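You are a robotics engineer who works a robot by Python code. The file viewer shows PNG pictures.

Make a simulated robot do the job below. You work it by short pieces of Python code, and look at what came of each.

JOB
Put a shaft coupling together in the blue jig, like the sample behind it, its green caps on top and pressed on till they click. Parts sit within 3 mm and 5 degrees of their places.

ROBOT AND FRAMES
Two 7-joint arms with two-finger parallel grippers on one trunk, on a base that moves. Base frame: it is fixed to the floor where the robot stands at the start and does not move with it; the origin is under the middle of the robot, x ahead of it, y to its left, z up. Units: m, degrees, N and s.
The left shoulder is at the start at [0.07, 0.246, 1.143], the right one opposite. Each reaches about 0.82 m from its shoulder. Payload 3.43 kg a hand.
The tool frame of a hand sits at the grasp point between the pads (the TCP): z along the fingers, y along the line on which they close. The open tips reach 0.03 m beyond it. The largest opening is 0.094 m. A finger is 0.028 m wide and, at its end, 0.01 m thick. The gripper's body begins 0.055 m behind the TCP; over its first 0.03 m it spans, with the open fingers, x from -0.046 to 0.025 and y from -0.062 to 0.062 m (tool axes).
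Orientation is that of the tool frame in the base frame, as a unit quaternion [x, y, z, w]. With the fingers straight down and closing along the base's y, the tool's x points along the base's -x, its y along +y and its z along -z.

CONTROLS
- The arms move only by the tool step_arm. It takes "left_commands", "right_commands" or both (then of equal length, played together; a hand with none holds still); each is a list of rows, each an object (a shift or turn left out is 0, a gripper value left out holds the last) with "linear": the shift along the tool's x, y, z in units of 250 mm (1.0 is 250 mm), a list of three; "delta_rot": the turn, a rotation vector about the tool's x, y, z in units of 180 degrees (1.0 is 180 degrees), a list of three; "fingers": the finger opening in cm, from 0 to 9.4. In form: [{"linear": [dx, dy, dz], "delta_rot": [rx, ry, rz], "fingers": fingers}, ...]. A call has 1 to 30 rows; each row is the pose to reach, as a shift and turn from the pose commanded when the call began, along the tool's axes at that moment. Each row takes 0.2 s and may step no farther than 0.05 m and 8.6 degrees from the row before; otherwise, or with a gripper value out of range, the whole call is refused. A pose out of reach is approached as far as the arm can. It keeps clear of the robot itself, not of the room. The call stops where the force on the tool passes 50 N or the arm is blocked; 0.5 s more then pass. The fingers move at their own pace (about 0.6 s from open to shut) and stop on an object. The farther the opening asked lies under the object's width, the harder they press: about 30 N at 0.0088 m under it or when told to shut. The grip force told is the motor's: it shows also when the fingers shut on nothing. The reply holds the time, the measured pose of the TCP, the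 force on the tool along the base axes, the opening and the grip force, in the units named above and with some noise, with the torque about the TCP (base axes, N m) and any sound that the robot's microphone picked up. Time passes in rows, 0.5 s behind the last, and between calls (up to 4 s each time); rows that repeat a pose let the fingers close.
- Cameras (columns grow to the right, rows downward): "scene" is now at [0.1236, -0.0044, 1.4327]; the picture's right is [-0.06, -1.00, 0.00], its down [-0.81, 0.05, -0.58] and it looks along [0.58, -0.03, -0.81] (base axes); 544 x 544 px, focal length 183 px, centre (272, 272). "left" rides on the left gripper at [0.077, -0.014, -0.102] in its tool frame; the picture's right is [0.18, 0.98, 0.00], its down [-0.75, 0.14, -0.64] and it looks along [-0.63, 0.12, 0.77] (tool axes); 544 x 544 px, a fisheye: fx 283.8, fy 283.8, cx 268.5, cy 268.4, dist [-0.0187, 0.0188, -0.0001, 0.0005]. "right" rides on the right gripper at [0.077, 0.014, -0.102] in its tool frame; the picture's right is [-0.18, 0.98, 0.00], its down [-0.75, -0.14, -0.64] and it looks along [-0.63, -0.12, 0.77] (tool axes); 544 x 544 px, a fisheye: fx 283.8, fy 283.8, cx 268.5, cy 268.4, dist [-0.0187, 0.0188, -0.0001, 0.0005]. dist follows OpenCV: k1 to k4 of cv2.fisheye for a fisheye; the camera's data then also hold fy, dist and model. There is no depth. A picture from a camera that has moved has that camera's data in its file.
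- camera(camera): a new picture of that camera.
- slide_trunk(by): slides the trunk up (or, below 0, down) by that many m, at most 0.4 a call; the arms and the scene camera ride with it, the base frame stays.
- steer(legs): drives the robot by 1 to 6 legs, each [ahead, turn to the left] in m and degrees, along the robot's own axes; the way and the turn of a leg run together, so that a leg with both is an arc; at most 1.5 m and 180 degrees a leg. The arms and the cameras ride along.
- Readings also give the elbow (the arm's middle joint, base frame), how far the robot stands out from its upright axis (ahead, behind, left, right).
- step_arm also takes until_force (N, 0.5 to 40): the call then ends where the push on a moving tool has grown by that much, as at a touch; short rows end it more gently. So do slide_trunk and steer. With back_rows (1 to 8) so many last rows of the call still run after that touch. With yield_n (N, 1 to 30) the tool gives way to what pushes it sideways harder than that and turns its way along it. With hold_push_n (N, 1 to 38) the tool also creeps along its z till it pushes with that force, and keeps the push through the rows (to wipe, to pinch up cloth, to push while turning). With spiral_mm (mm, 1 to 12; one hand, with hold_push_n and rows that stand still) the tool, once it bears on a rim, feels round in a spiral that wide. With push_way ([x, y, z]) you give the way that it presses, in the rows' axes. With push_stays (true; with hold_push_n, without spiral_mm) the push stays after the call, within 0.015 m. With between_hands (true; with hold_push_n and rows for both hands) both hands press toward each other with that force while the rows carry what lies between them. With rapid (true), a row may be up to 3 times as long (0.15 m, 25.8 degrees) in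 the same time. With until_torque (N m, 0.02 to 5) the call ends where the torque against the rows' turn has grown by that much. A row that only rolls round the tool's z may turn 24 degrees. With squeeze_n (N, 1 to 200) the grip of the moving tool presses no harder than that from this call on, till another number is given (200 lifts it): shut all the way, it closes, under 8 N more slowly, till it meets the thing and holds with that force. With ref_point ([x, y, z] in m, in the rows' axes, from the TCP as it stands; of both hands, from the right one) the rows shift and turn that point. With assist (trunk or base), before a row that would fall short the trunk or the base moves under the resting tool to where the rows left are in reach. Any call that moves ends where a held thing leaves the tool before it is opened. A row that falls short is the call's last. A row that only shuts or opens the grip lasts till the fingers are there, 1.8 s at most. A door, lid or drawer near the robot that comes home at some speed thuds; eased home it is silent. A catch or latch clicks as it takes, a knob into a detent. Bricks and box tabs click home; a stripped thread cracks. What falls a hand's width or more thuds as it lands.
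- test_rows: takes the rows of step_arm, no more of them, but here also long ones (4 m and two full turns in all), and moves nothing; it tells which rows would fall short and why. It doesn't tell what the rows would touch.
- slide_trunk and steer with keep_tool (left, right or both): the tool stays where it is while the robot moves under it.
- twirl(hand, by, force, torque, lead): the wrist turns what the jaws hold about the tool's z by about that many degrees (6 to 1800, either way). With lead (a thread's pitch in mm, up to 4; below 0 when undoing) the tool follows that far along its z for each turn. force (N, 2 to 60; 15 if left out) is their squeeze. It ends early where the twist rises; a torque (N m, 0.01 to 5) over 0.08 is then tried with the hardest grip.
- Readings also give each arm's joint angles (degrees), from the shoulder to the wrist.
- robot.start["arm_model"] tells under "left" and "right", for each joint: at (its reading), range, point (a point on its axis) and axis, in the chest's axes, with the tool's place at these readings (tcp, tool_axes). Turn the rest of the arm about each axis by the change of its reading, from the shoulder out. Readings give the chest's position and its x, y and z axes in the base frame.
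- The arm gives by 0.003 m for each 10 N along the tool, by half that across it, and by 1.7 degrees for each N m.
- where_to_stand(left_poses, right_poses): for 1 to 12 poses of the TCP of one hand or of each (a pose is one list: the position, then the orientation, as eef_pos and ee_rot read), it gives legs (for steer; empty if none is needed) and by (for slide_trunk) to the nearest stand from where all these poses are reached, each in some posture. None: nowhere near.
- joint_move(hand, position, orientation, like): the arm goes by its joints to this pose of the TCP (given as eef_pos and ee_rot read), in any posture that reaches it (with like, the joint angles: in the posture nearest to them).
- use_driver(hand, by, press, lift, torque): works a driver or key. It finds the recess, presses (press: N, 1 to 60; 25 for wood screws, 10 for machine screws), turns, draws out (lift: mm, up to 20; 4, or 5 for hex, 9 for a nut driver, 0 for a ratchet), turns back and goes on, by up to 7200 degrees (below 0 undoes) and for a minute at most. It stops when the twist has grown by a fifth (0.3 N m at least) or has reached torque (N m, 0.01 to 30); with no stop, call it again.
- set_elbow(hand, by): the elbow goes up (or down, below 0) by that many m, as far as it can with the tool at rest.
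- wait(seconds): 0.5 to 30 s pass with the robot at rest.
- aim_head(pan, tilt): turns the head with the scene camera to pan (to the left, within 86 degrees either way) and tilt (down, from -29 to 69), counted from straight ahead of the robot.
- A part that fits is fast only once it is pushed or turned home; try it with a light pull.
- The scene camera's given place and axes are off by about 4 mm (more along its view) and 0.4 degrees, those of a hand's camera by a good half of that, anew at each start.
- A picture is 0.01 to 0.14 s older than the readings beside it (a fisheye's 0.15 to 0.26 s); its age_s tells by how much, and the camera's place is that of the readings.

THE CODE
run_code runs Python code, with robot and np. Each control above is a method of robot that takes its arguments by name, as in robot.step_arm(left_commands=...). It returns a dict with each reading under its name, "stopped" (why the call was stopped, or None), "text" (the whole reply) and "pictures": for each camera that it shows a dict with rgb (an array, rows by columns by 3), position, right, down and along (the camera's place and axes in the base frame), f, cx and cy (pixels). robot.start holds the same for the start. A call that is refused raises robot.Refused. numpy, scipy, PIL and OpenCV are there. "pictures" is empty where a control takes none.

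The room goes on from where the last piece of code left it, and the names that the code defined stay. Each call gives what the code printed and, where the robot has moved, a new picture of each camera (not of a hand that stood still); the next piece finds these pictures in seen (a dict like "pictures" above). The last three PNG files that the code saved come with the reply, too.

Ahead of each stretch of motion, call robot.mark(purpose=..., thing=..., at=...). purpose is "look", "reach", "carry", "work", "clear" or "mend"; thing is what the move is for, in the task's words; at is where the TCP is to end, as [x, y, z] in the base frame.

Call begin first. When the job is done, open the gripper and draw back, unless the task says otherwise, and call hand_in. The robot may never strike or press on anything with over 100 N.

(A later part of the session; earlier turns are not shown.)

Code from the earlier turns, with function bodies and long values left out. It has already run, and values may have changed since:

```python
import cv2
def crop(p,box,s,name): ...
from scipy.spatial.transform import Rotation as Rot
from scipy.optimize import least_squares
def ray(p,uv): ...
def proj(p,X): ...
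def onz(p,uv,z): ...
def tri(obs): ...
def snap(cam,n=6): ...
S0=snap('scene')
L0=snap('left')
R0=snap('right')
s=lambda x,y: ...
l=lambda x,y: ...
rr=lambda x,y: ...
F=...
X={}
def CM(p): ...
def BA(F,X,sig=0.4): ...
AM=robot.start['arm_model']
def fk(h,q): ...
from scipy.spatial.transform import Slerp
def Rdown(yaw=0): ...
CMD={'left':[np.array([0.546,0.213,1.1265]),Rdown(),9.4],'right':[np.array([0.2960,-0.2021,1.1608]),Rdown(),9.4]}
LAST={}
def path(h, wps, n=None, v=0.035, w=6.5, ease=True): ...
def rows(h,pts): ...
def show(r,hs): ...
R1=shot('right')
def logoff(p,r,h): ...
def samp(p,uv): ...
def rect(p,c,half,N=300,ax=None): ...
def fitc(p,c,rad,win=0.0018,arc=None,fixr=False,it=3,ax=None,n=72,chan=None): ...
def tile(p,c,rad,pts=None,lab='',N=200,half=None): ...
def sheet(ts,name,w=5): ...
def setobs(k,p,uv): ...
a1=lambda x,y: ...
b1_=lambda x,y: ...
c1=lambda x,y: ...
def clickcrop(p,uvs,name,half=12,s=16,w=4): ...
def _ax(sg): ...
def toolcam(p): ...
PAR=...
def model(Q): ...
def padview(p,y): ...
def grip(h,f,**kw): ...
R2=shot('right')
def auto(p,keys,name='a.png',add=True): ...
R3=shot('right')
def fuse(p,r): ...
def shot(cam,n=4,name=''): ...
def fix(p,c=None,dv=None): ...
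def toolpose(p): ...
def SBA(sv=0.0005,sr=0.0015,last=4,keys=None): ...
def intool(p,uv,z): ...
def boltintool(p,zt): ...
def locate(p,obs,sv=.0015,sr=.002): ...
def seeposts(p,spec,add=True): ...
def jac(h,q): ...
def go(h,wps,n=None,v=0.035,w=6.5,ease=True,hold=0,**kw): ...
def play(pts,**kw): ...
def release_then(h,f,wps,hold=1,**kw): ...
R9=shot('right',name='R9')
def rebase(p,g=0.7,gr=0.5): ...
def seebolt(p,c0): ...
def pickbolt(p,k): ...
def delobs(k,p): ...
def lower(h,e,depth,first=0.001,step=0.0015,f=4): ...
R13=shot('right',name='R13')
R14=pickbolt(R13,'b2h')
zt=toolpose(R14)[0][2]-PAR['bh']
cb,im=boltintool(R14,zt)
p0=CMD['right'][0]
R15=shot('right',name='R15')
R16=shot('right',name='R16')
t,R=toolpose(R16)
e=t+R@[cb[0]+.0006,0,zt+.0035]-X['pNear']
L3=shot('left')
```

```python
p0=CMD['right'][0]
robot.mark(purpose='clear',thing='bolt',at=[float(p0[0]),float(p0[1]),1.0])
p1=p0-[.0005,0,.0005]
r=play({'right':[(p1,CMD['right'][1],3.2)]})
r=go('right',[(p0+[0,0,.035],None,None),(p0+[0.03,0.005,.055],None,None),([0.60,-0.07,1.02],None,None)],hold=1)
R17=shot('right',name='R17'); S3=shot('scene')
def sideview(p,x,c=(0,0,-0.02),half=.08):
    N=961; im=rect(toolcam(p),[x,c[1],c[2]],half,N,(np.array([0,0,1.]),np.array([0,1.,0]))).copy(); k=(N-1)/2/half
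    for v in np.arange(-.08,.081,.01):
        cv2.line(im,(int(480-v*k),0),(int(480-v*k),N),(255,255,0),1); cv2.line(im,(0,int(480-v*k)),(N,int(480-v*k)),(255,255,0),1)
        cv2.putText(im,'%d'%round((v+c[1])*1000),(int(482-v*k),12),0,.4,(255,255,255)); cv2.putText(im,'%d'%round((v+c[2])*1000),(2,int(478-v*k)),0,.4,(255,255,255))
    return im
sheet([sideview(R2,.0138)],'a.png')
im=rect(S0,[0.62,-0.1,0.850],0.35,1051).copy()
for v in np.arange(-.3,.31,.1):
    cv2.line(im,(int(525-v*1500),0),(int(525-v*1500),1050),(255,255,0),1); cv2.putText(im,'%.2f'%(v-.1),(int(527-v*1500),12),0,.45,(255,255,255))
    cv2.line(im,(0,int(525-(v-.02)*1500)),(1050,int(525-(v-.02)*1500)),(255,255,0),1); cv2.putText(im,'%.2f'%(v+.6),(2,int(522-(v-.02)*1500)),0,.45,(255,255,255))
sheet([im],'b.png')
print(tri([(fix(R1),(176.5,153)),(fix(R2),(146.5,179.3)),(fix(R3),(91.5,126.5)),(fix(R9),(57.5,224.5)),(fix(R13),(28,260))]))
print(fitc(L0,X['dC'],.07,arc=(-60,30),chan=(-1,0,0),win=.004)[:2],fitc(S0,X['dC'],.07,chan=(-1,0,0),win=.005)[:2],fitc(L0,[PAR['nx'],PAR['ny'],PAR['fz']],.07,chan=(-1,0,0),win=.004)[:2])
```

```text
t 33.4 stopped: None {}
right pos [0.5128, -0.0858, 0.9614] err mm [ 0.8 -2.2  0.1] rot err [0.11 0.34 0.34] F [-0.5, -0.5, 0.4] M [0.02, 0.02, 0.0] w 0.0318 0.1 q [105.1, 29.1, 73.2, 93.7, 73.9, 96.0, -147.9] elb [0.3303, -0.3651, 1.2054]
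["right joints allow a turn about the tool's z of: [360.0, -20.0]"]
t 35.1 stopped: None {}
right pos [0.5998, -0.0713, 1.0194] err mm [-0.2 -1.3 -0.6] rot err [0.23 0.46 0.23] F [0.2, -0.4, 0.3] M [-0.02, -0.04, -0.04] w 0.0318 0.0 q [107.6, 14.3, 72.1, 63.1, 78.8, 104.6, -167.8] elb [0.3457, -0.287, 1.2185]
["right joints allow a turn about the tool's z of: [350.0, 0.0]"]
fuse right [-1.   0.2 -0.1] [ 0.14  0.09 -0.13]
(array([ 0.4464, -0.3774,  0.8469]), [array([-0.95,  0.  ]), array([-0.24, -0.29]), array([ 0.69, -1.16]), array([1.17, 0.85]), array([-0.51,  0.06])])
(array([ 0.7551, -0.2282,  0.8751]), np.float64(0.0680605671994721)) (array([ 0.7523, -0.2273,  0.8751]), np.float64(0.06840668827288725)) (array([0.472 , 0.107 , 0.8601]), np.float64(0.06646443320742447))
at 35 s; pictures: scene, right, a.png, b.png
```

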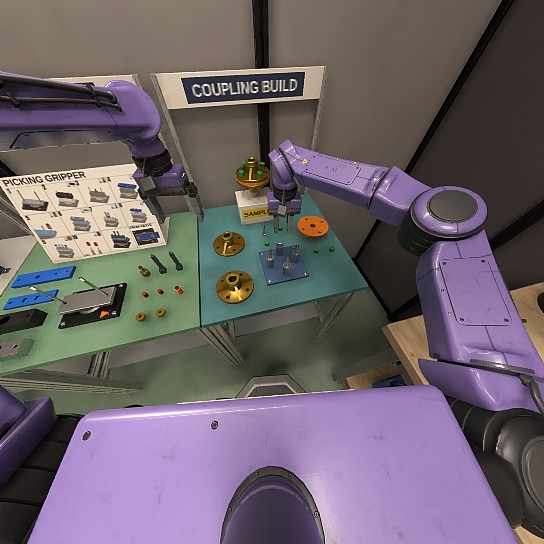

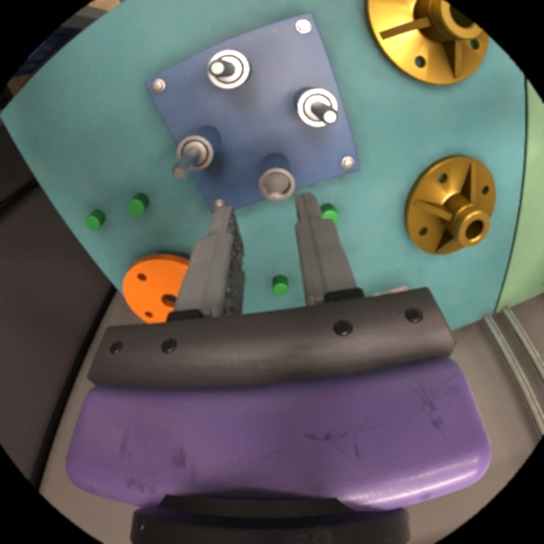

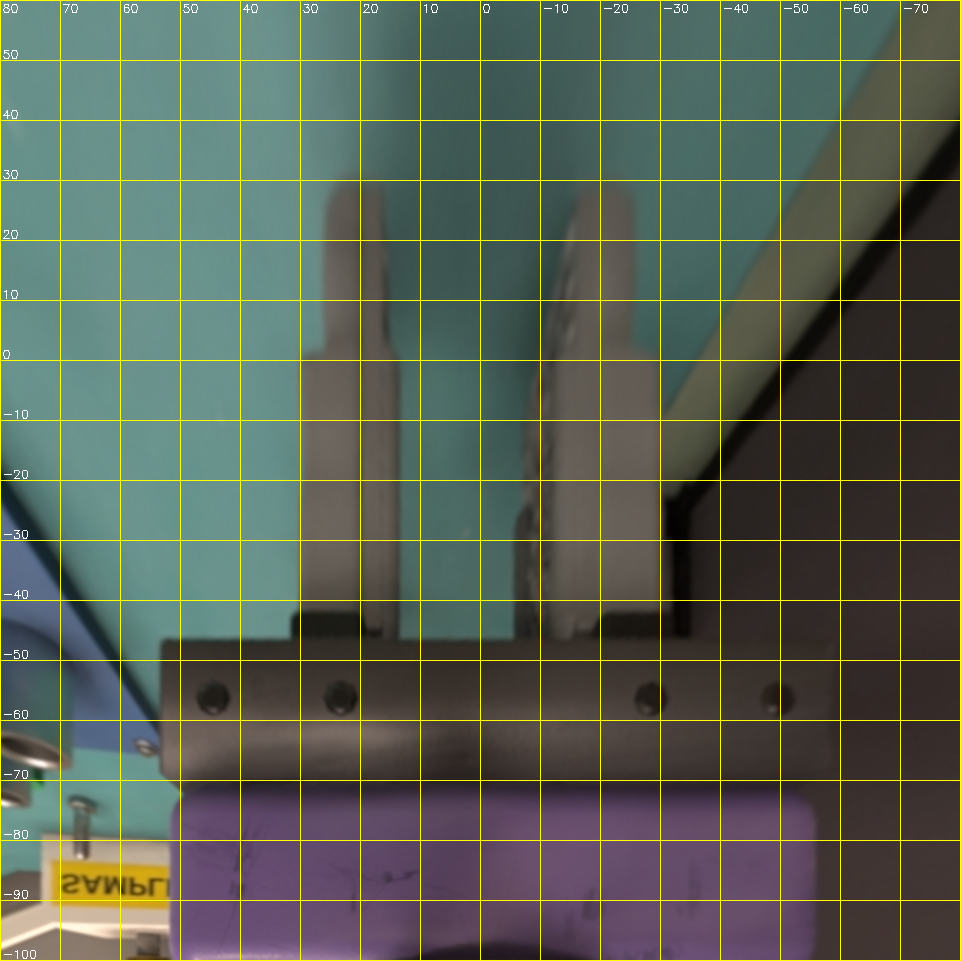

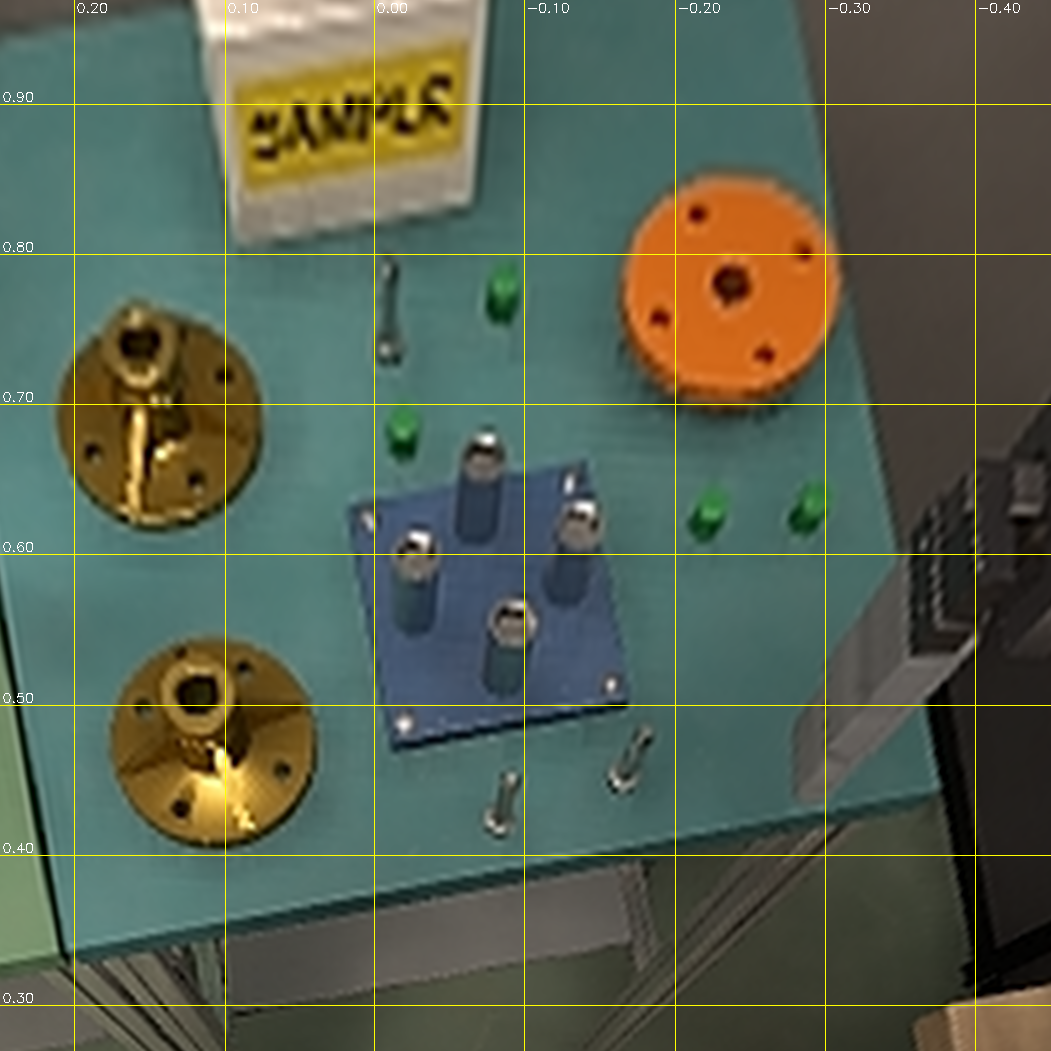

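```python
crop(R13,(150,0,450,110),4,'a.png'); crop(S3,(200,310,400,410),6,'b.png'); crop(R0,(190,40,490,160),4,'c.png')
```

```text
at 35 s; pictures: a.png, b.png, c.png
```

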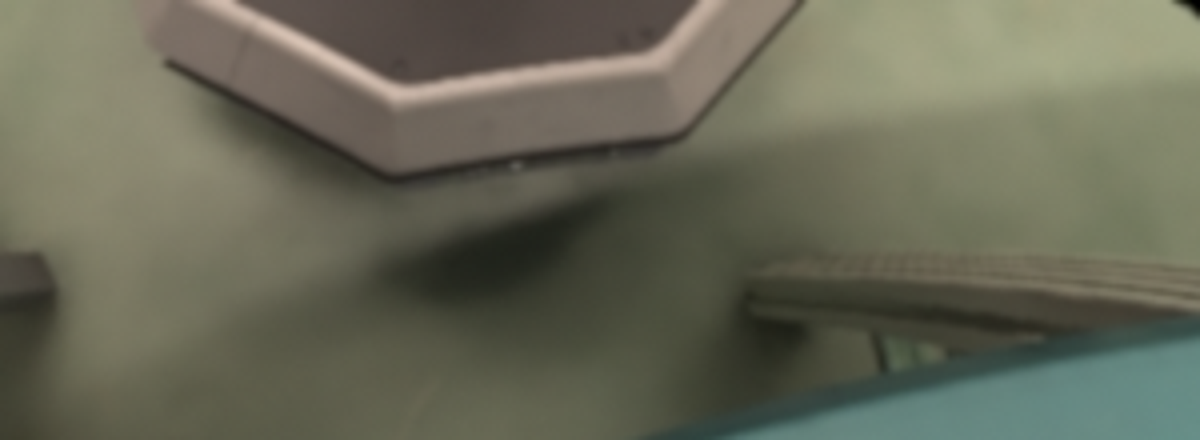

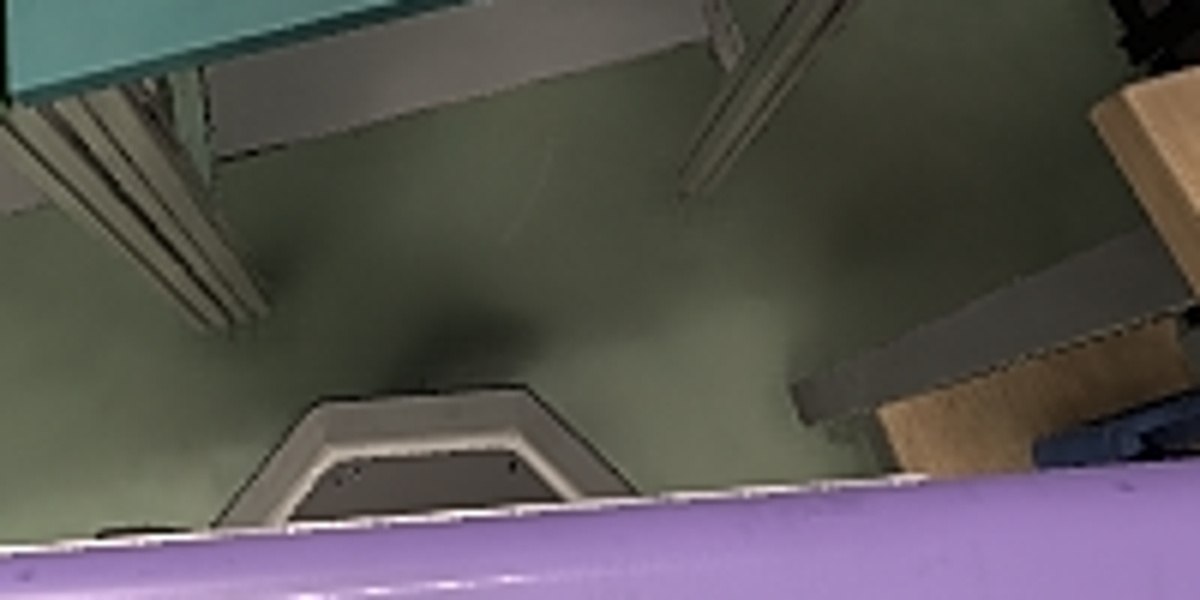

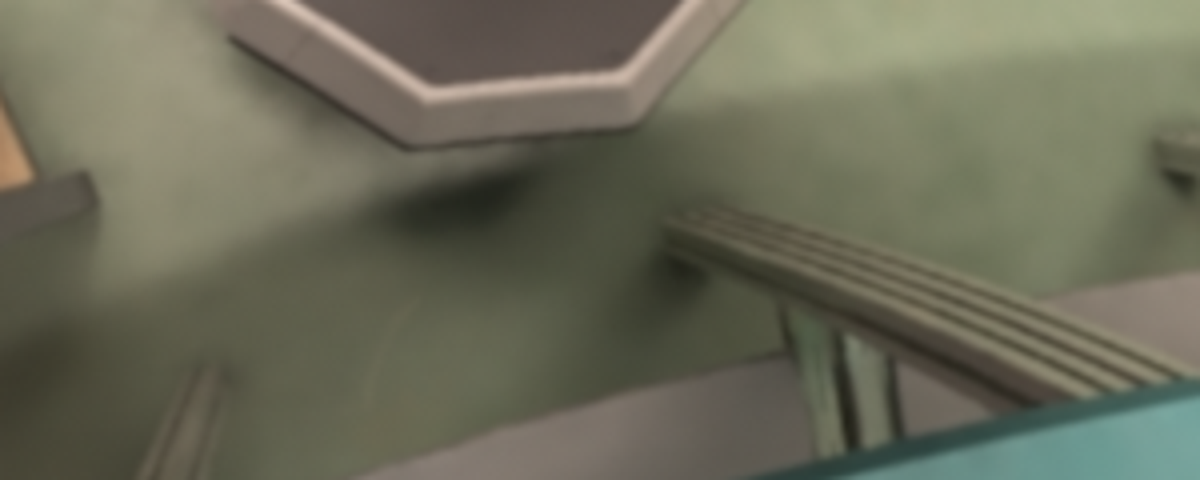

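```python
A=lambda x,y:(fix(R13),(150+x/4,y/4)); B=lambda x,y:(fix(S3),(200+x/6,310+y/6)); C=lambda x,y:(fix(R0),(190+x/4,40+y/4))
print('base RF',tri([A(393,180),B(522,386),C(410,150)])); print('base LF',tri([A(686,137),B(320,401),C(637,127)])); print('base R',tri([A(167,65),C(231,38)]))
print('leg',onz(*B(268,316),0),onz(*C(668,222),0),onz(*A(750,282),0)); print('wood leg',onz(*B(795,388),0),onz(*B(805,422),0),onz(*C(97,205),0))
print('wood corner top',tri([B(1125,88),(fix(R0),(160,149))]),tri([B(1090,112),(fix(R0),(166,145))]))
for z in (.7,.75,.8,.85,.9): print(z,onz(*B(1125,88),z),onz(fix(R0),(160,149),z),onz(fix(S3),(544,281),z))
print('sample',tri([(fix(S0),(225+318/12,145+182/12)),(fix(R1),c1(410,1135))]),tri([(fix(S0),(225+417/12,145+330/12)),(fix(R1),c1(405,1035))]))
def Rside(head,up=True,pitch=0):
    z=np.array([np.cos(np.radians(head)),np.sin(np.radians(head)),0]); y=np.array([0,0,1. if up else -1.]); R=np.stack([np.cross(y,z),y,z],1)
    return Rot.from_rotvec(np.cross([0,0,1.],z)*np.radians(pitch)).as_matrix()@R
def ik(h,p,R,q0,base=(0,0,0),cz=1.143):
    Rb=Rot.from_euler('z',base[2],degrees=True).as_matrix(); c=np.array([base[0],base[1],cz]); pl=Rb.T@(np.array(p)-c); Rl=Rb.T@R
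    rg=np.array(AM[h]['range']); rg[6]=[-999,999]; q0=np.clip(q0,rg[:,0]+.1,rg[:,1]-.1)
    def res(q):
        t,Rm,_=fk(h,q); return np.r_[(t-pl)*1000,np.degrees(Rot.from_matrix(Rm@Rl.T).as_rotvec())*3,(q-q0)*.02]
    o=least_squares(res,q0,bounds=(rg[:,0],rg[:,1])); return o.x,np.linalg.norm(o.fun[:6]),(Rb@fk(h,o.x)[2].T).T+c
def sim(h,poses,q0,base,cz=1.143):
    q=np.array(q0,float); Rb=Rot.from_euler('z',base[2],degrees=True).as_matrix(); t,R,_=fk(h,q); t=Rb@t+[base[0],base[1],cz]; R=Rb@R
    for nm,p,R2_ in poses:
        sl=Slerp([0,1],Rot.from_matrix([R,R2_])); em=0
        for u in np.linspace(0,1,7)[1:]:
            q,e,pts=ik(h,t+(np.array(p)-t)*u,sl(u).as_matrix(),q,base,cz); em=max(e,em)
        t=np.array(p);R=R2_; print(nm,np.round(q),'err %.1f/%.1f'%(e,em),'elbow',np.round(pts[3],2))
qr=LAST['right_joint angles']
sim('right',[('b1',[.7355,-.009,.907],Rdown()),('far',[.611,-.065,.962],Rdown()),('hand',[.56,-.12,1.03],Rside(75,True)),('place',[.54,-.155,.92],Rside(75,True)),('disc',[.733,-.303,.87],Rside(75,True)),('dplace',[.52,-.145,.94],Rside(60,True)),('cap4',[.626,-.287,.885],Rdown()),('cap3',[.766,-.084,.885],Rdown())],qr,(.12,0,4))
```

```text
base RF (array([ 0.2546, -0.1024,  0.173 ]), [array([-0.05,  0.18]), array([-0.04, -0.18]), array([-0.04, -0.38])])
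base LF (array([0.2529, 0.0995, 0.2023]), [array([-0.8 , -0.63]), array([-0.55, -0.42]), array([-0.36, -0.04])])
base R (array([ 0.1214, -0.2393,  0.1705]), [array([-0.01,  0.01]), array([ 0.01, -0.01])])
leg [0.3622 0.1735 0.    ] [0.3697 0.1793 0.    ] [0.3723 0.1785 0.    ]
wood leg [ 0.2492 -0.4254  0.    ] [ 0.2157 -0.4281  0.    ] [ 0.2564 -0.4226  0.    ]
wood corner top (array([ 0.2835, -0.3416,  0.9125]), [array([-0.26, -0.24]), array([-0.45, -0.41])]) (array([ 0.2897, -0.3546,  0.8573]), [array([-0.36, -0.36]), array([-0.61, -0.58])])
0.7 [ 0.348  -0.4832  0.7   ] [ 0.3228 -0.4342  0.7   ] [ 0.5033 -1.3021  0.7   ]
0.75 [ 0.3327 -0.45    0.75  ] [ 0.3137 -0.4123  0.75  ] [ 0.4772 -1.2122  0.75  ]
0.8 [ 0.3173 -0.4168  0.8   ] [ 0.3046 -0.3904  0.8   ] [ 0.4511 -1.1222  0.8   ]
0.85 [ 0.302  -0.3836  0.85  ] [ 0.2956 -0.3685  0.85  ] [ 0.425  -1.0322  0.85  ]
0.9 [ 0.2866 -0.3503  0.9   ] [ 0.2865 -0.3466  0.9   ] [ 0.3988 -0.9422  0.9   ]
sample (array([0.8844, 0.0223, 1.1007]), [array([ 0.65, -1.19]), array([ 1.2 , -2.59])]) (array([ 0.8344, -0.0046,  1.0751]), [array([ 0.16, -0.31]), array([ 0.31, -0.73])])
b1 [  95.    9.   71.   56.   76.   93. -159.] err 0.0/0.0 elbow [ 0.5  -0.24  1.16]
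far [ 106.   34.   73.  102.   73.   95. -140.] err 0.0/0.0 elbow [ 0.46 -0.36  1.21]
hand [  16.   80.  147.  127.  164.   36. -203.] err 6.3/6.3 elbow [ 0.27 -0.52  1.09]
place [  -0.   76.  147.  116.  164.   49. -226.] err 7.2/9.9 elbow [ 0.25 -0.52  1.06]
disc [  42.   47.  131.   43.  129.   99. -231.] err 0.0/0.0 elbow [ 0.38 -0.42  1.  ]
dplace [   1.   79.  147.  126.  164.   30. -212.] err 52.4/52.4 elbow [ 0.25 -0.52  1.07]
cap4 [ 122.   58.   39.  105.   79.   76. -160.] err 0.0/0.2 elbow [ 0.38 -0.47  1.21]
cap3 [  99.   12.   55.   53.   94.   84. -167.] err 0.0/0.0 elbow [ 0.5  -0.26  1.17]
at 35 s; pictures: none, as the robot has not moved
```

```python
def ikall(h,p,R,base,cz,elbz,N=10):
    Rb=Rot.from_euler('z',base[2],degrees=True).as_matrix(); c=np.array([base[0],base[1],cz]); pl=Rb.T@(np.array(p)-c); Rl=Rb.T@R; out=[]; rng=np.random.default_rng(0)
    def res(q):
        t,Rm,pt=fk(h,q); return np.r_[(t-pl)*1000,np.degrees(Rot.from_matrix(Rm@Rl.T).as_rotvec())*3,(pt[3][2]+cz-elbz)*100]
    for q5,q6 in [(140,60),(0,-60)]:
        o=least_squares(res,[60,50,100 if h=='right' else -100,95,q5,q6,0],max_nfev=60); q=(o.x+180)%360-180; pt=(Rb@fk(h,q)[2].T).T+c
        print('   ',np.round(q),'e%.1f'%np.linalg.norm(o.fun[:6]),np.round(pt[3],2),end='')
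    print()
for cz in (1.143,):
  for nm,p,R in [('hand',[.54,-.12,1.03],Rside(75)),('place75',[.54,-.155,.92],Rside(75)),('place37',[.497,-.123,.92],Rside(37)),('disc',[.733,-.303,.87],Rside(75)),('dplace',[.52,-.145,.94],Rside(60))]:
    print(cz,nm)
    for ez in (.96,1.02,1.08,1.14): ikall('right',p,R,(.11,0,4),cz,ez)
```

```text
1.143 hand
    [ -11.   51. -178.  130.  113.   50. -171.] e0.0 [ 0.21 -0.47  0.96]    [ -11.   51. -178.  130.  -41.  -50.   36.] e0.0 [ 0.21 -0.47  0.96]
    [-11.  66. 177. 130. 136.  40. 177.] e0.0 [ 0.22 -0.5   1.02]    [-11.  66. 177. 130. -23. -40.  17.] e0.0 [ 0.22 -0.5   1.02]
    [ -5.  79. 166. 130. 163.  35. 157.] e0.0 [ 0.24 -0.52  1.08]    [ -5.  79. 166. 130.   1. -35.  -5.] e0.0 [ 0.24 -0.52  1.08]
    [ 114.   86.   44.  130. -170.   36.  134.] e0.0 [ 0.26 -0.52  1.14]    [114.  86.  44. 130.  29. -36. -28.] e0.0 [ 0.26 -0.52  1.14]
1.143 place75
    [-18.  51. 177. 116. 124.  57. 160.] e0.0 [ 0.18 -0.47  0.96]    [-18.  51. 177. 116. -26. -57.  11.] e0.0 [ 0.18 -0.47  0.96]
    [-13.  67. 164. 116. 150.  49. 145.] e0.0 [ 0.22 -0.5   1.02]    [-13.  67. 164. 116.  -5. -49.  -9.] e0.0 [ 0.22 -0.5   1.02]
    [ 19.  80. 125. 116. 176.  47. 125.] e0.0 [ 0.26 -0.52  1.08]    [ 19.  80. 125. 116.  21. -47. -30.] e0.0 [ 0.26 -0.52  1.08]
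    [ 104.   76.   33.  116. -160.   54.  104.] e0.0 [ 0.3  -0.51  1.14]    [104.  76.  33. 116.  48. -54. -48.] e0.0 [ 0.3  -0.51  1.14]
1.143 place37
    [ -44.   39.  173.  141. -153.    2.   83.] e0.0 [ 0.07 -0.43  0.96]    [ -44.   39.  173.  141. -153.    2.   83.] e0.0 [ 0.07 -0.43  0.96]
    [-34.  65. 160. 141. -95.  29.  25.] e0.0 [ 0.17 -0.5   1.02]    [-34.  65. 160. 141. -95.  29.  25.] e0.0 [ 0.17 -0.5   1.02]
    [ 31.  81.  93. 141. -94.  52.  22.] e0.0 [ 0.26 -0.52  1.08]    [ 31.  81.  93. 141. -94.  52.  22.] e0.0 [ 0.26 -0.52  1.08]
    [101.  66.  20. 141. -93.  76.  21.] e0.0 [ 0.35 -0.49  1.14]    [ 101.   66.   20.  141.  129.  -76. -117.] e0.0 [ 0.35 -0.49  1.14]
1.143 disc
    [ 37.  30. 178.  38.  77. 114. 131.] e0.0 [ 0.38 -0.37  0.96]    [  37.   30.  178.   38.  -28. -114.   27.] e0.0 [ 0.38 -0.37  0.96]
    [ 54.  47. 106.  38. 147. 100. 123.] e0.0 [ 0.39 -0.42  1.02]    [  54.   47.  106.   38.   28. -100.    4.] e0.0 [ 0.39 -0.42  1.02]
    [  82.   34.   15.   38. -148.  117.   97.] e0.0 [ 0.44 -0.38  1.08]    [  82.   34.   15.   38.  110. -117.   -5.] e0.0 [ 0.44 -0.38  1.08]
    [  84.   31.    3.   39. -140.  121.   93.] e1.6 [ 0.45 -0.37  1.09]    [  84.   31.    3.   39.  123. -121.   -4.] e1.6 [ 0.45 -0.37  1.09]
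1.143 dplace
    [ -34.   45. -174.  132.  120.   36.  172.] e0.0 [ 0.12 -0.45  0.96]    [ -34.   45. -174.  132.  -42.  -36.   10.] e0.0 [ 0.12 -0.45  0.96]
    [ -36.   63. -178.  132.  159.   26.  145.] e0.0 [ 0.16 -0.5   1.02]    [144. 117.   2. 132.  -8. -26. -22.] e0.0 [ 0.16 -0.5   1.02]
    [ -35.   79.  176.  132. -159.   28.  108.] e0.0 [ 0.21 -0.52  1.08]    [145. 101.  -4. 132.  35. -28. -58.] e0.0 [ 0.21 -0.52  1.08]
    [126.  84.  10. 132.  67. -40. -77.] e0.0 [ 0.26 -0.52  1.14]    [126.  84.  10. 132.  67. -40. -77.] e0.0 [ 0.26 -0.52  1.14]
at 35 s; pictures: none, as the robot has not moved
```

```python
seeposts(R17,{'pFar':None,'pLeft':(80,360),'pRight':(-10,270),'pNear':(-50,220)})
auto(R17,['hF1','hF2','hF4','hN2','d1','d4'],'b.png')
robot.mark(purpose='reach',thing='bolt',at=[float(PAR['b1x']),float(PAR['b1y']),0.907])
r=robot.steer(legs=[[0.115,5]]); LAST.clear(); LAST.update(r); print(r['text'])
def resync():
    for h in CMD: CMD[h][0]=np.array(LAST[h+'_eef_pos']); CMD[h][1]=Rot.from_quat(LAST[h+'_ee_rot']).as_matrix()
resync()
R18=shot('right',name='R18'); L4=shot('left',name='L4'); S4=shot('scene',name='S4')
sheet([tile(R18,X['b1h'],.01,N=300),tile(R18,X['pFar'],.0147,N=300),tile(L4,X['hubF'],.0135,N=300),tile(S4,X['pFar'],.0147,N=300)],'c.png')
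```

```text
locate dv [-1.2   0.95 -0.52] [0.03 0.04 0.01] res px [ 0.  -0.2  0.2  0.2  0.1 -0.1 -0.3  0. ]
locate dv [-1.21  0.96 -0.56] [0.03 0.04 0.01] res px [ 0.  -0.2  0.2  0.1  0.  -0.1 -0.3  0. ]
hF1 [0.4  0.42 0.  ]
hF2 [0.73 0.82 0.  ]
hF4 [0.69 0.34 0.  ]
hN2 [0.24 0.21 0.  ]
d1 [ 0.33 -0.27  0.  ]
d4 [ 0.66 -0.54  0.  ]
time_s: 37.0
left_eef_pos: [0.6412, 0.264, 1.1273]
left_ee_rot: [-0.044, 0.999, 0.0, 0.0]
left_wrist_force: [0.7, -0.1, -0.3]
left_moment: [0.0, -0.02, 0.03]
left_gripper_width: 0.0939
left_gripper_force: 0.0
left_joint angles: [151.5, 13.8, 20.1, 82.6, 4.2, -89.0, 44.3]
left_elbow: [0.3155, 0.3255, 1.3765]
right_eef_pos: [0.7184, -0.0122, 1.0192]
right_ee_rot: [-0.047, 0.999, 0.001, -0.002]
right_wrist_force: [-0.2, 1.1, 0.0]
right_moment: [0.01, -0.01, 0.03]
right_gripper_width: 0.0318
right_gripper_force: 0.0
right_joint angles: [107.6, 14.2, 72.1, 63.1, 78.7, 104.4, -167.6]
right_elbow: [0.4877, -0.2532, 1.2203]
trunk travel left (down, up): [-0.722, 0.118]
robot x, y, heading: [0.1158, 0.0016, 5.3]
stands out: [0.652, 0.272, 0.373, 0.367]
chest position: [0.1143, 0.0036, 1.1435]
chest axes: [[0.9962, 0.087, 0.0009], [-0.087, 0.9962, 0.0003], [-0.0009, -0.0004, 1.0]]
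head pan, tilt: [-3.3, 54.3]
fuse right [-1.   0.4 -0.4] [ 0.09  0.07 -0.01]
fuse left [ 1.2 -0.4  0.2] [-0.1   0.07  0.11]
at 37 s; pictures: scene, right, left, a.png, b.png, c.png
```

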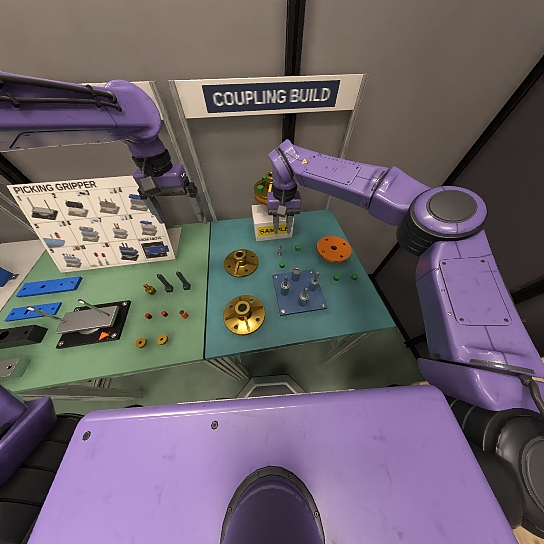

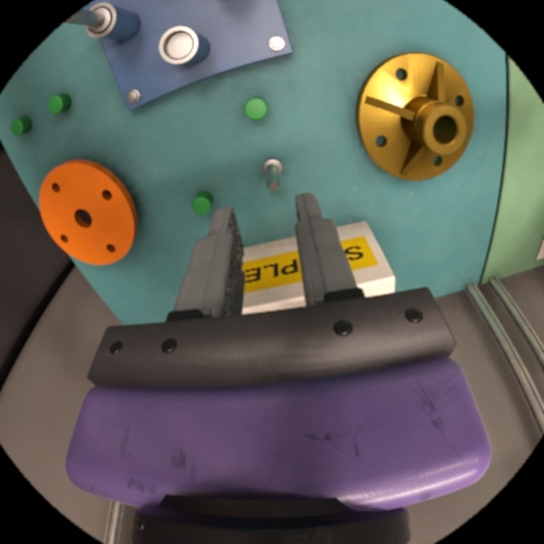

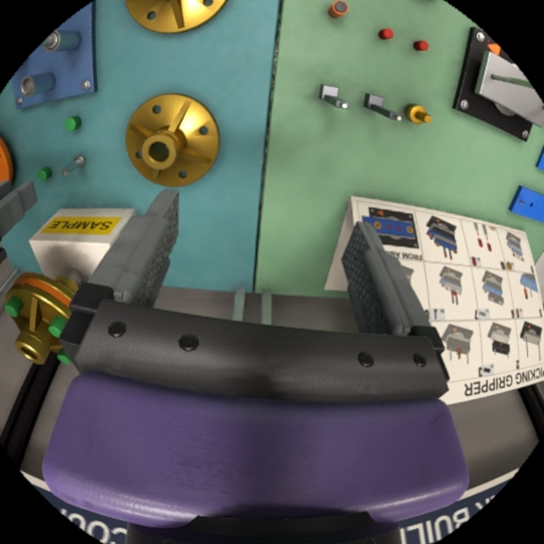

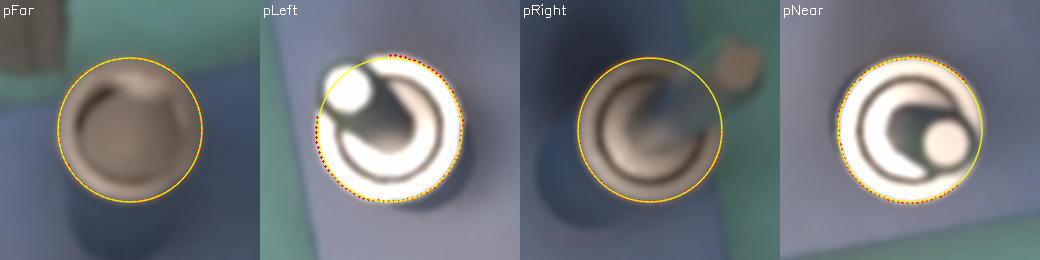

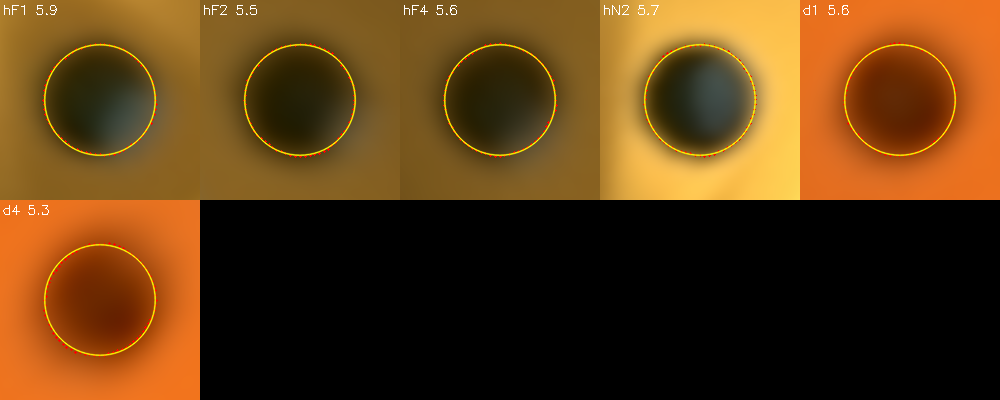

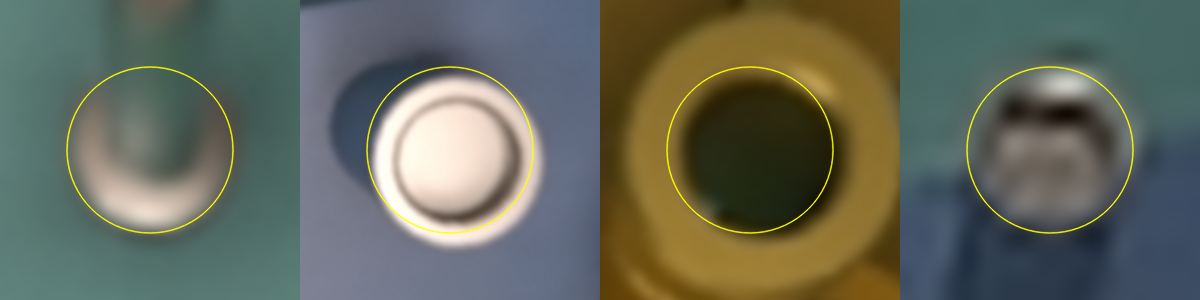

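```python
seeposts(R18,{'pFar':None})
ts=auto(R18,['hF1','hF2','hF3','hF4','hubF','d1','d2','d3','d4','dC'])+auto(L4,['hF1','hF2','hF3','hF4','hubF','hN2','pFar'])
for k,uv in [('cap2',(256,108.5)),('cap3',(202,205.5))]:
    c,rd,pts=fitc(R18,onz(fix(R18),uv,PAR['cz']),.009,chan=(0,-1,0.5),win=.002); ts.append(tile(R18,c,rd,pts,k+' %.1f'%(rd*1000))); setobs(k,R18,proj(fix(R18),c))
sheet(ts,'a.png',7)
SBA(sv=.0008,sr=.002)
g=np.array([PAR['b1x'],PAR['b1y'],0.907])
r=go('right',[([g[0],g[1],0.95],Rdown(0),None),(g,None,None)],v=.03,hold=1)
R19=shot('right',name='R19'); c,im=seebolt(R19,X['b1h']); print(c,toolpose(R19)[0]); sheet([im],'b.png')
```

```text
locate dv [ 1.86  1.07 -0.44] [ 0.02 -0.03  0.  ] res px [0. 0.]
locate dv [ 1.85  1.09 -0.44] [ 0.02 -0.03  0.  ] res px [0. 0.]
hF1 [-0.02  0.45  0.  ]
hF2 [-0.01  0.73  0.  ]
hF3 [0.22 0.68 0.  ]
hF4 [-0.02  0.33  0.  ]
hubF [-0.3   0.55  0.  ]
d1 [ 0.92 -0.09  0.  ]
d2 [ 0.82 -0.33  0.  ]
d3 [ 1.07 -0.2   0.  ]
d4 [ 1.16 -0.47  0.  ]
dC [ 0.9  -0.46  0.  ]
hF1 [-1.25 -1.85  0.  ]
hF2 [-0.78 -1.85  0.  ]
hF3 [-0.59 -2.1   0.  ]
hF4 [-0.79 -2.48  0.  ]
hubF [-1.18 -2.06  0.  ]
hN2 [-1.45 -1.45  0.  ]
pFar [-1.38 -2.61  0.  ]
scene [-0.35  3.95 10.43] [-0.36  0.24  0.28]
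left [ 0.78 -2.03  0.47] [-0.18  0.26 -0.1 ]
right [-0.38  1.44 -1.21] [ 0.16  0.39 -0.09]
scene  dv [-0.2  0.  -0.2] [ 0.01  0.07 -0.04] rms 0.21 {}
left  dv [0.2 0.1 0.6] [-0.03 -0.07  0.03] rms 0.22 {'sc3': [0.1, 0.8]}
right  dv [ 0.6  0.5 -0.3] [-0.03 -0.05  0.09] rms 0.27 {'b4t': [-0.0, 1.0]}
right R5 dv [-0.  -2.5  0.6] [-0.03  0.    0.02] rms 0.19 {}
right R13 dv [ 1.4 -0.3  1. ] [ 0.02 -0.1  -0.05] rms 0.08 {}
right R15 dv [-0.5 -0.5  0.6] [ 0.    0.09 -0.01] rms 0.07 {}
right R17 dv [-0.8  0.8 -0.5] [-0.03  0.16  0.04] rms 0.10 {}
left L4 dv [ 0.5  0.4 -0.2] [ 0.06 -0.01  0.07] rms 0.11 {}
right R18 dv [ 1.7  0.4 -0.9] [ 0.04 -0.01 -0.07] rms 0.09 {}
right  dv [-0.4  0.4 -0. ] [0.02 0.04 0.04] rms 0.26 {'b1h': [0.1, -0.9]}
right R6 dv [0.3 0.3 0.5] [ 0.03 -0.03 -0.01] rms 0.04 {}
right R8 dv [ 0.1  0.2 -1.5] [0.03 0.01 0.01] rms 0.12 {}
right R11 dv [-0.5 -0.2  0.1] [-0.02  0.03  0.03] rms 0.10 {}
right  dv [ 0.1 -0.4  0.5] [ 0.04 -0.03 -0.05] rms 0.19 {}
right  dv [-1.7 -1.7 -0.4] [-0.03  0.02 -0.05] rms 0.15 {}
right  dv [-0.3  0.1 -0.4] [-0.02 -0.    0.05] rms 0.24 {}
scene  dv [ 0.1 -0.   0.1] [-0.01 -0.04  0.01] rms 0.08 {}
jx=0.5620(0.8) jy=-0.0745(0.3) ja=0.1842(1.8) jz=0.9079(1.3) R=0.0500(0.1) sR=0.0961(0.3) sz=0.8619(1.4) nx=0.4719(0.8) ny=0.1062(0.4) na=1.1483(2.7) fz=0.8604(1.4) hz=0.9037(1.4) fx=0.6848(1.0) fy=0.1421(0.5) fa=3.6702(2.6) dx=0.7533(1.1) dy=-0.2274(0.8) da=3.5864(3.7) dz=0.8749(1.5) bh=0.8541(1.4) bt=0.9004(1.3) cz=0.8642(1.6) tx=0.0137(0.5) tz=0.0296(0.7) tw=0.0007(0.3) b1x=0.7352(1.1) b1y=-0.0090(0.6) c1x=0.6209(1.1) c1y=-0.2188(0.9) b2x=0.4228(0.8) b2y=-0.0826(0.6) c2x=0.6747(1.0) c2y=-0.0184(0.5) b3x=0.4514(0.8) b3y=-0.1645(0.4) c3x=0.7658(1.1) c3y=-0.0843(0.7) b4x=0.4750(0.9) b4y=-0.3016(0.5) c4x=0.6249(1.5) c4y=-0.2865(0.9)
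t 38.7 stopped: None {}
right pos [0.7363, -0.0092, 0.9078] err mm [ 1.1 -0.2  0.8] rot err [ 0.    0.11 -0.11] F [-0.9, 0.3, -0.4] M [-0.02, -0.01, 0.0] w 0.0318 0.1 q [95.5, 11.0, 70.8, 57.0, 76.8, 93.3, -159.3] elb [0.4966, -0.2391, 1.1613]
["right joints allow a turn about the tool's z of: [340.0, -10.0]"]
fuse right [-1.2  1.1  0.8] [0.04 0.08 0.06]
[ 0.737  -0.0092  0.8541] [ 0.7369 -0.0097  0.9074]
at 39 s; pictures: scene, right, a.png, b.png
```

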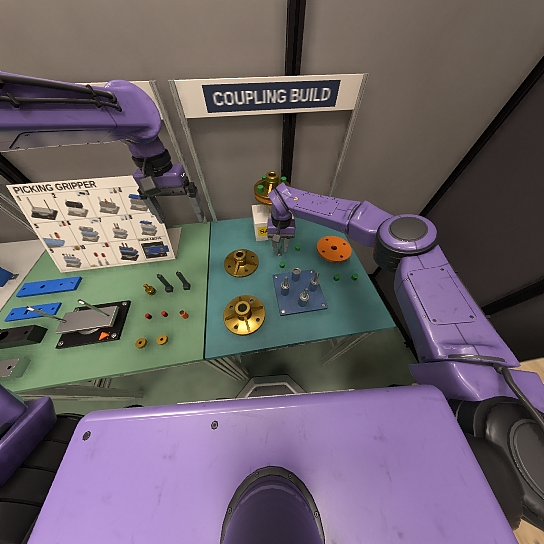

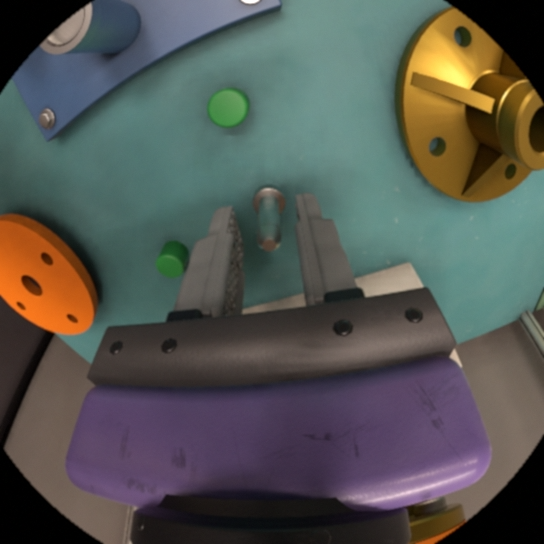

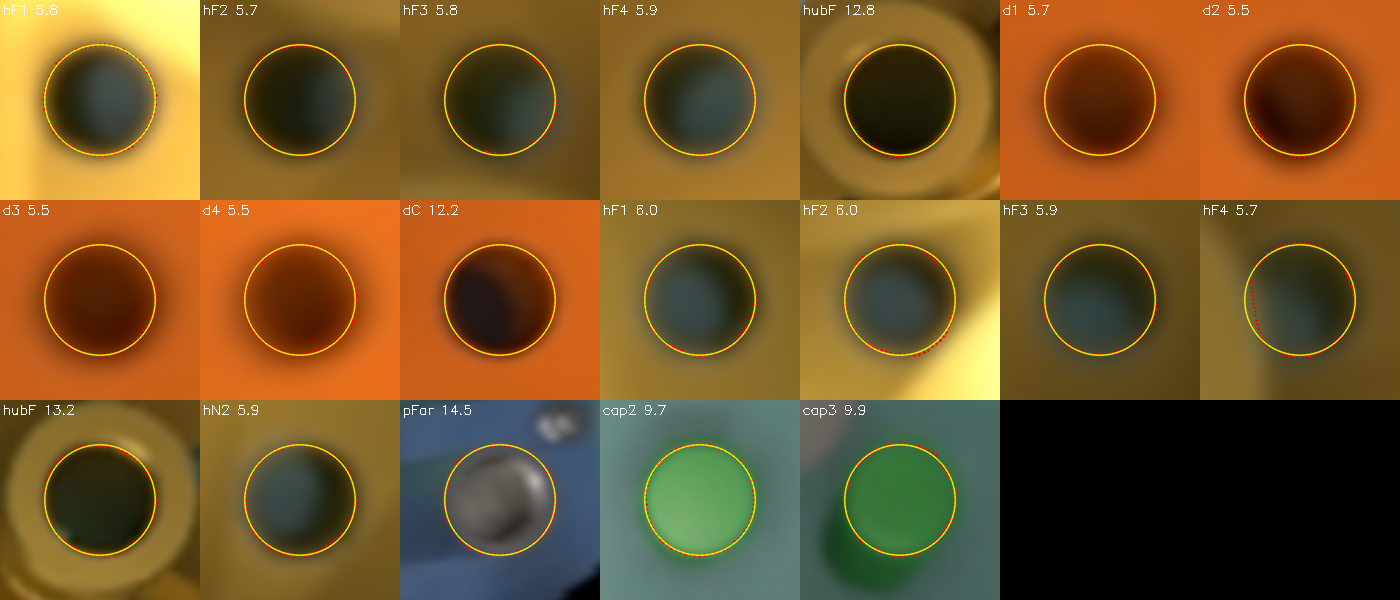

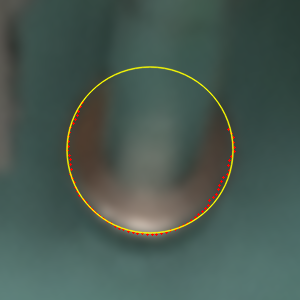

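```python
r=grip('right',0.,squeeze_n=15); R20=shot('right',name='R20'); assert .008<r['right_gripper_width']<.013
zt=toolpose(R20)[0][2]-PAR['bh']; cb,im=boltintool(R20,zt); print(cb); rebase(R20,.4)
t=X['pFar']+[cb[0],0,0]; p0=CMD['right'][0]
robot.mark(purpose='carry',thing='bolt',at=[float(t[0]),float(t[1]),0.961])
r=go('right',[(p0+[-0.008,-0.003,0.04],Rdown(),None),([0.665,-0.042,0.978],None,None),([t[0],t[1],0.969],None,None)],hold=1)
R21=shot('right',name='R21'); seeposts(R21,{'pFar':(110,250),'pLeft':(110,400),'pRight':(-20,280),'pNear':(-80,180)})
t,R=toolpose(R21); e=t+R@[cb[0]+.0003,0,zt+.0035]-X['pFar']; print(t,e*1000)
auto(R19,['hF1','hF4','hF3','d2','d3','dC'],'c.png'); locate(R19,{k:[u for p,u in F[k] if p is R19][0] for k in ['hF1','hF4','hF3','d2','d3','dC']})
def gridview(p,c,e1,e2,half,step=.01,N=801,o=(0,0)):
    im=rect(p,c,half,N,(np.array(e1,float),np.array(e2,float))).copy(); m=(N-1)/2; k=m/half; ov=im.copy()
    for v in np.arange(-int(half/step+1e-6),int(half/step+1e-6)+1)*step:
        cv2.line(ov,(int(m-v*k),0),(int(m-v*k),N),(255,255,255),1); cv2.line(ov,(0,int(m-v*k)),(N,int(m-v*k)),(255,255,255),1)
    im=cv2.addWeighted(im,.65,ov,.35,0)
    for v in np.arange(-int(half/step+1e-6),int(half/step+1e-6)+1)*step:
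        cv2.putText(im,'%d'%round((v+o[1])*1000),(int(m+2-v*k),12),0,.4,(255,255,255)); cv2.putText(im,'%d'%round((v+o[0])*1000),(2,int(m-2-v*k)),0,.4,(255,255,255))
    return im
a=PAR['fa']+np.pi/4; u=np.array([np.cos(a),np.sin(a),0]); n_=np.array([u[1],-u[0],0]); c=np.array([PAR['fx'],PAR['fy'],PAR['fz']])
sheet([gridview(R19,c+u*.04+n_*.003+[0,0,.02],[0,0,1],u,.04,o=(.02,.04),N=701),gridview(R19,c+u*.04,n_,u,.04,o=(0,.04),N=701)],'b.png')
crop(R19,(0,200,130,350),7,'c.png')
```

```text
t 39.9 stopped: None {}
right pos [0.7367, -0.0091, 0.9074] err mm [ 1.5 -0.1  0.4] rot err [ 0.11  0.11 -0.11] F [-0.5, 0.0, 0.7] M [0.0, 0.02, -0.01] w 0.0106 14.5 q [95.5, 10.9, 70.8, 56.8, 76.8, 93.3, -159.4] elb [0.4967, -0.2375, 1.1599]
["right joints allow a turn about the tool's z of: [340.0, -10.0]"]
fuse right [-1.1  1.1  0.9] [0.14 0.05 0.06]
[-0.0008 -0.      0.0529]
t 42.2 stopped: None {}
right pos [0.6106, -0.0653, 0.9703] err mm [0.3 0.1 1.3] rot err [ 0.11  0.11 -0.23] F [-0.1, 0.1, -1.8] M [0.0, -0.01, 0.0] w 0.0105 14.5 q [108.7, 36.1, 71.2, 102.7, 74.5, 95.4, -140.7] elb [0.4589, -0.3618, 1.2136]
["right joints allow a turn about the tool's z of: [360.0, -30.0]"]
fuse right [-0.5 -0.5  0.3] [ 0.21  0.1  -0.01]
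locate dv [ 0.48 -0.15 -0.87] [0.01 0.02 0.03] res px [-0.1 -0.2  0.3  0.1  0.2 -0.  -0.4  0.1]
locate dv [ 0.47 -0.15 -1.02] [0.01 0.02 0.04] res px [-0.1 -0.2  0.2  0.1  0.1 -0.  -0.3  0.1]
[ 0.6113 -0.0651  0.9691] [0.6393 0.2863 4.8498]
hF1 [ 0.07 -1.6   0.  ]
hF4 [-0.72 -1.51  0.  ]
hF3 [-0.8  -1.94  0.  ]
d2 [-1.25  1.36  0.  ]
d3 [-1.65  1.39  0.  ]
dC [-1.32  1.64  0.  ]
locate dv [0.31 0.5  1.42] [0.01 0.02 0.04] res px [ 0.  -0.1  0.1  0.1 -0.1  0.   0.   0.2 -0.  -0.1  0.  -0. ]
at 42 s; pictures: scene, right, a.png, b.png, c.png
```

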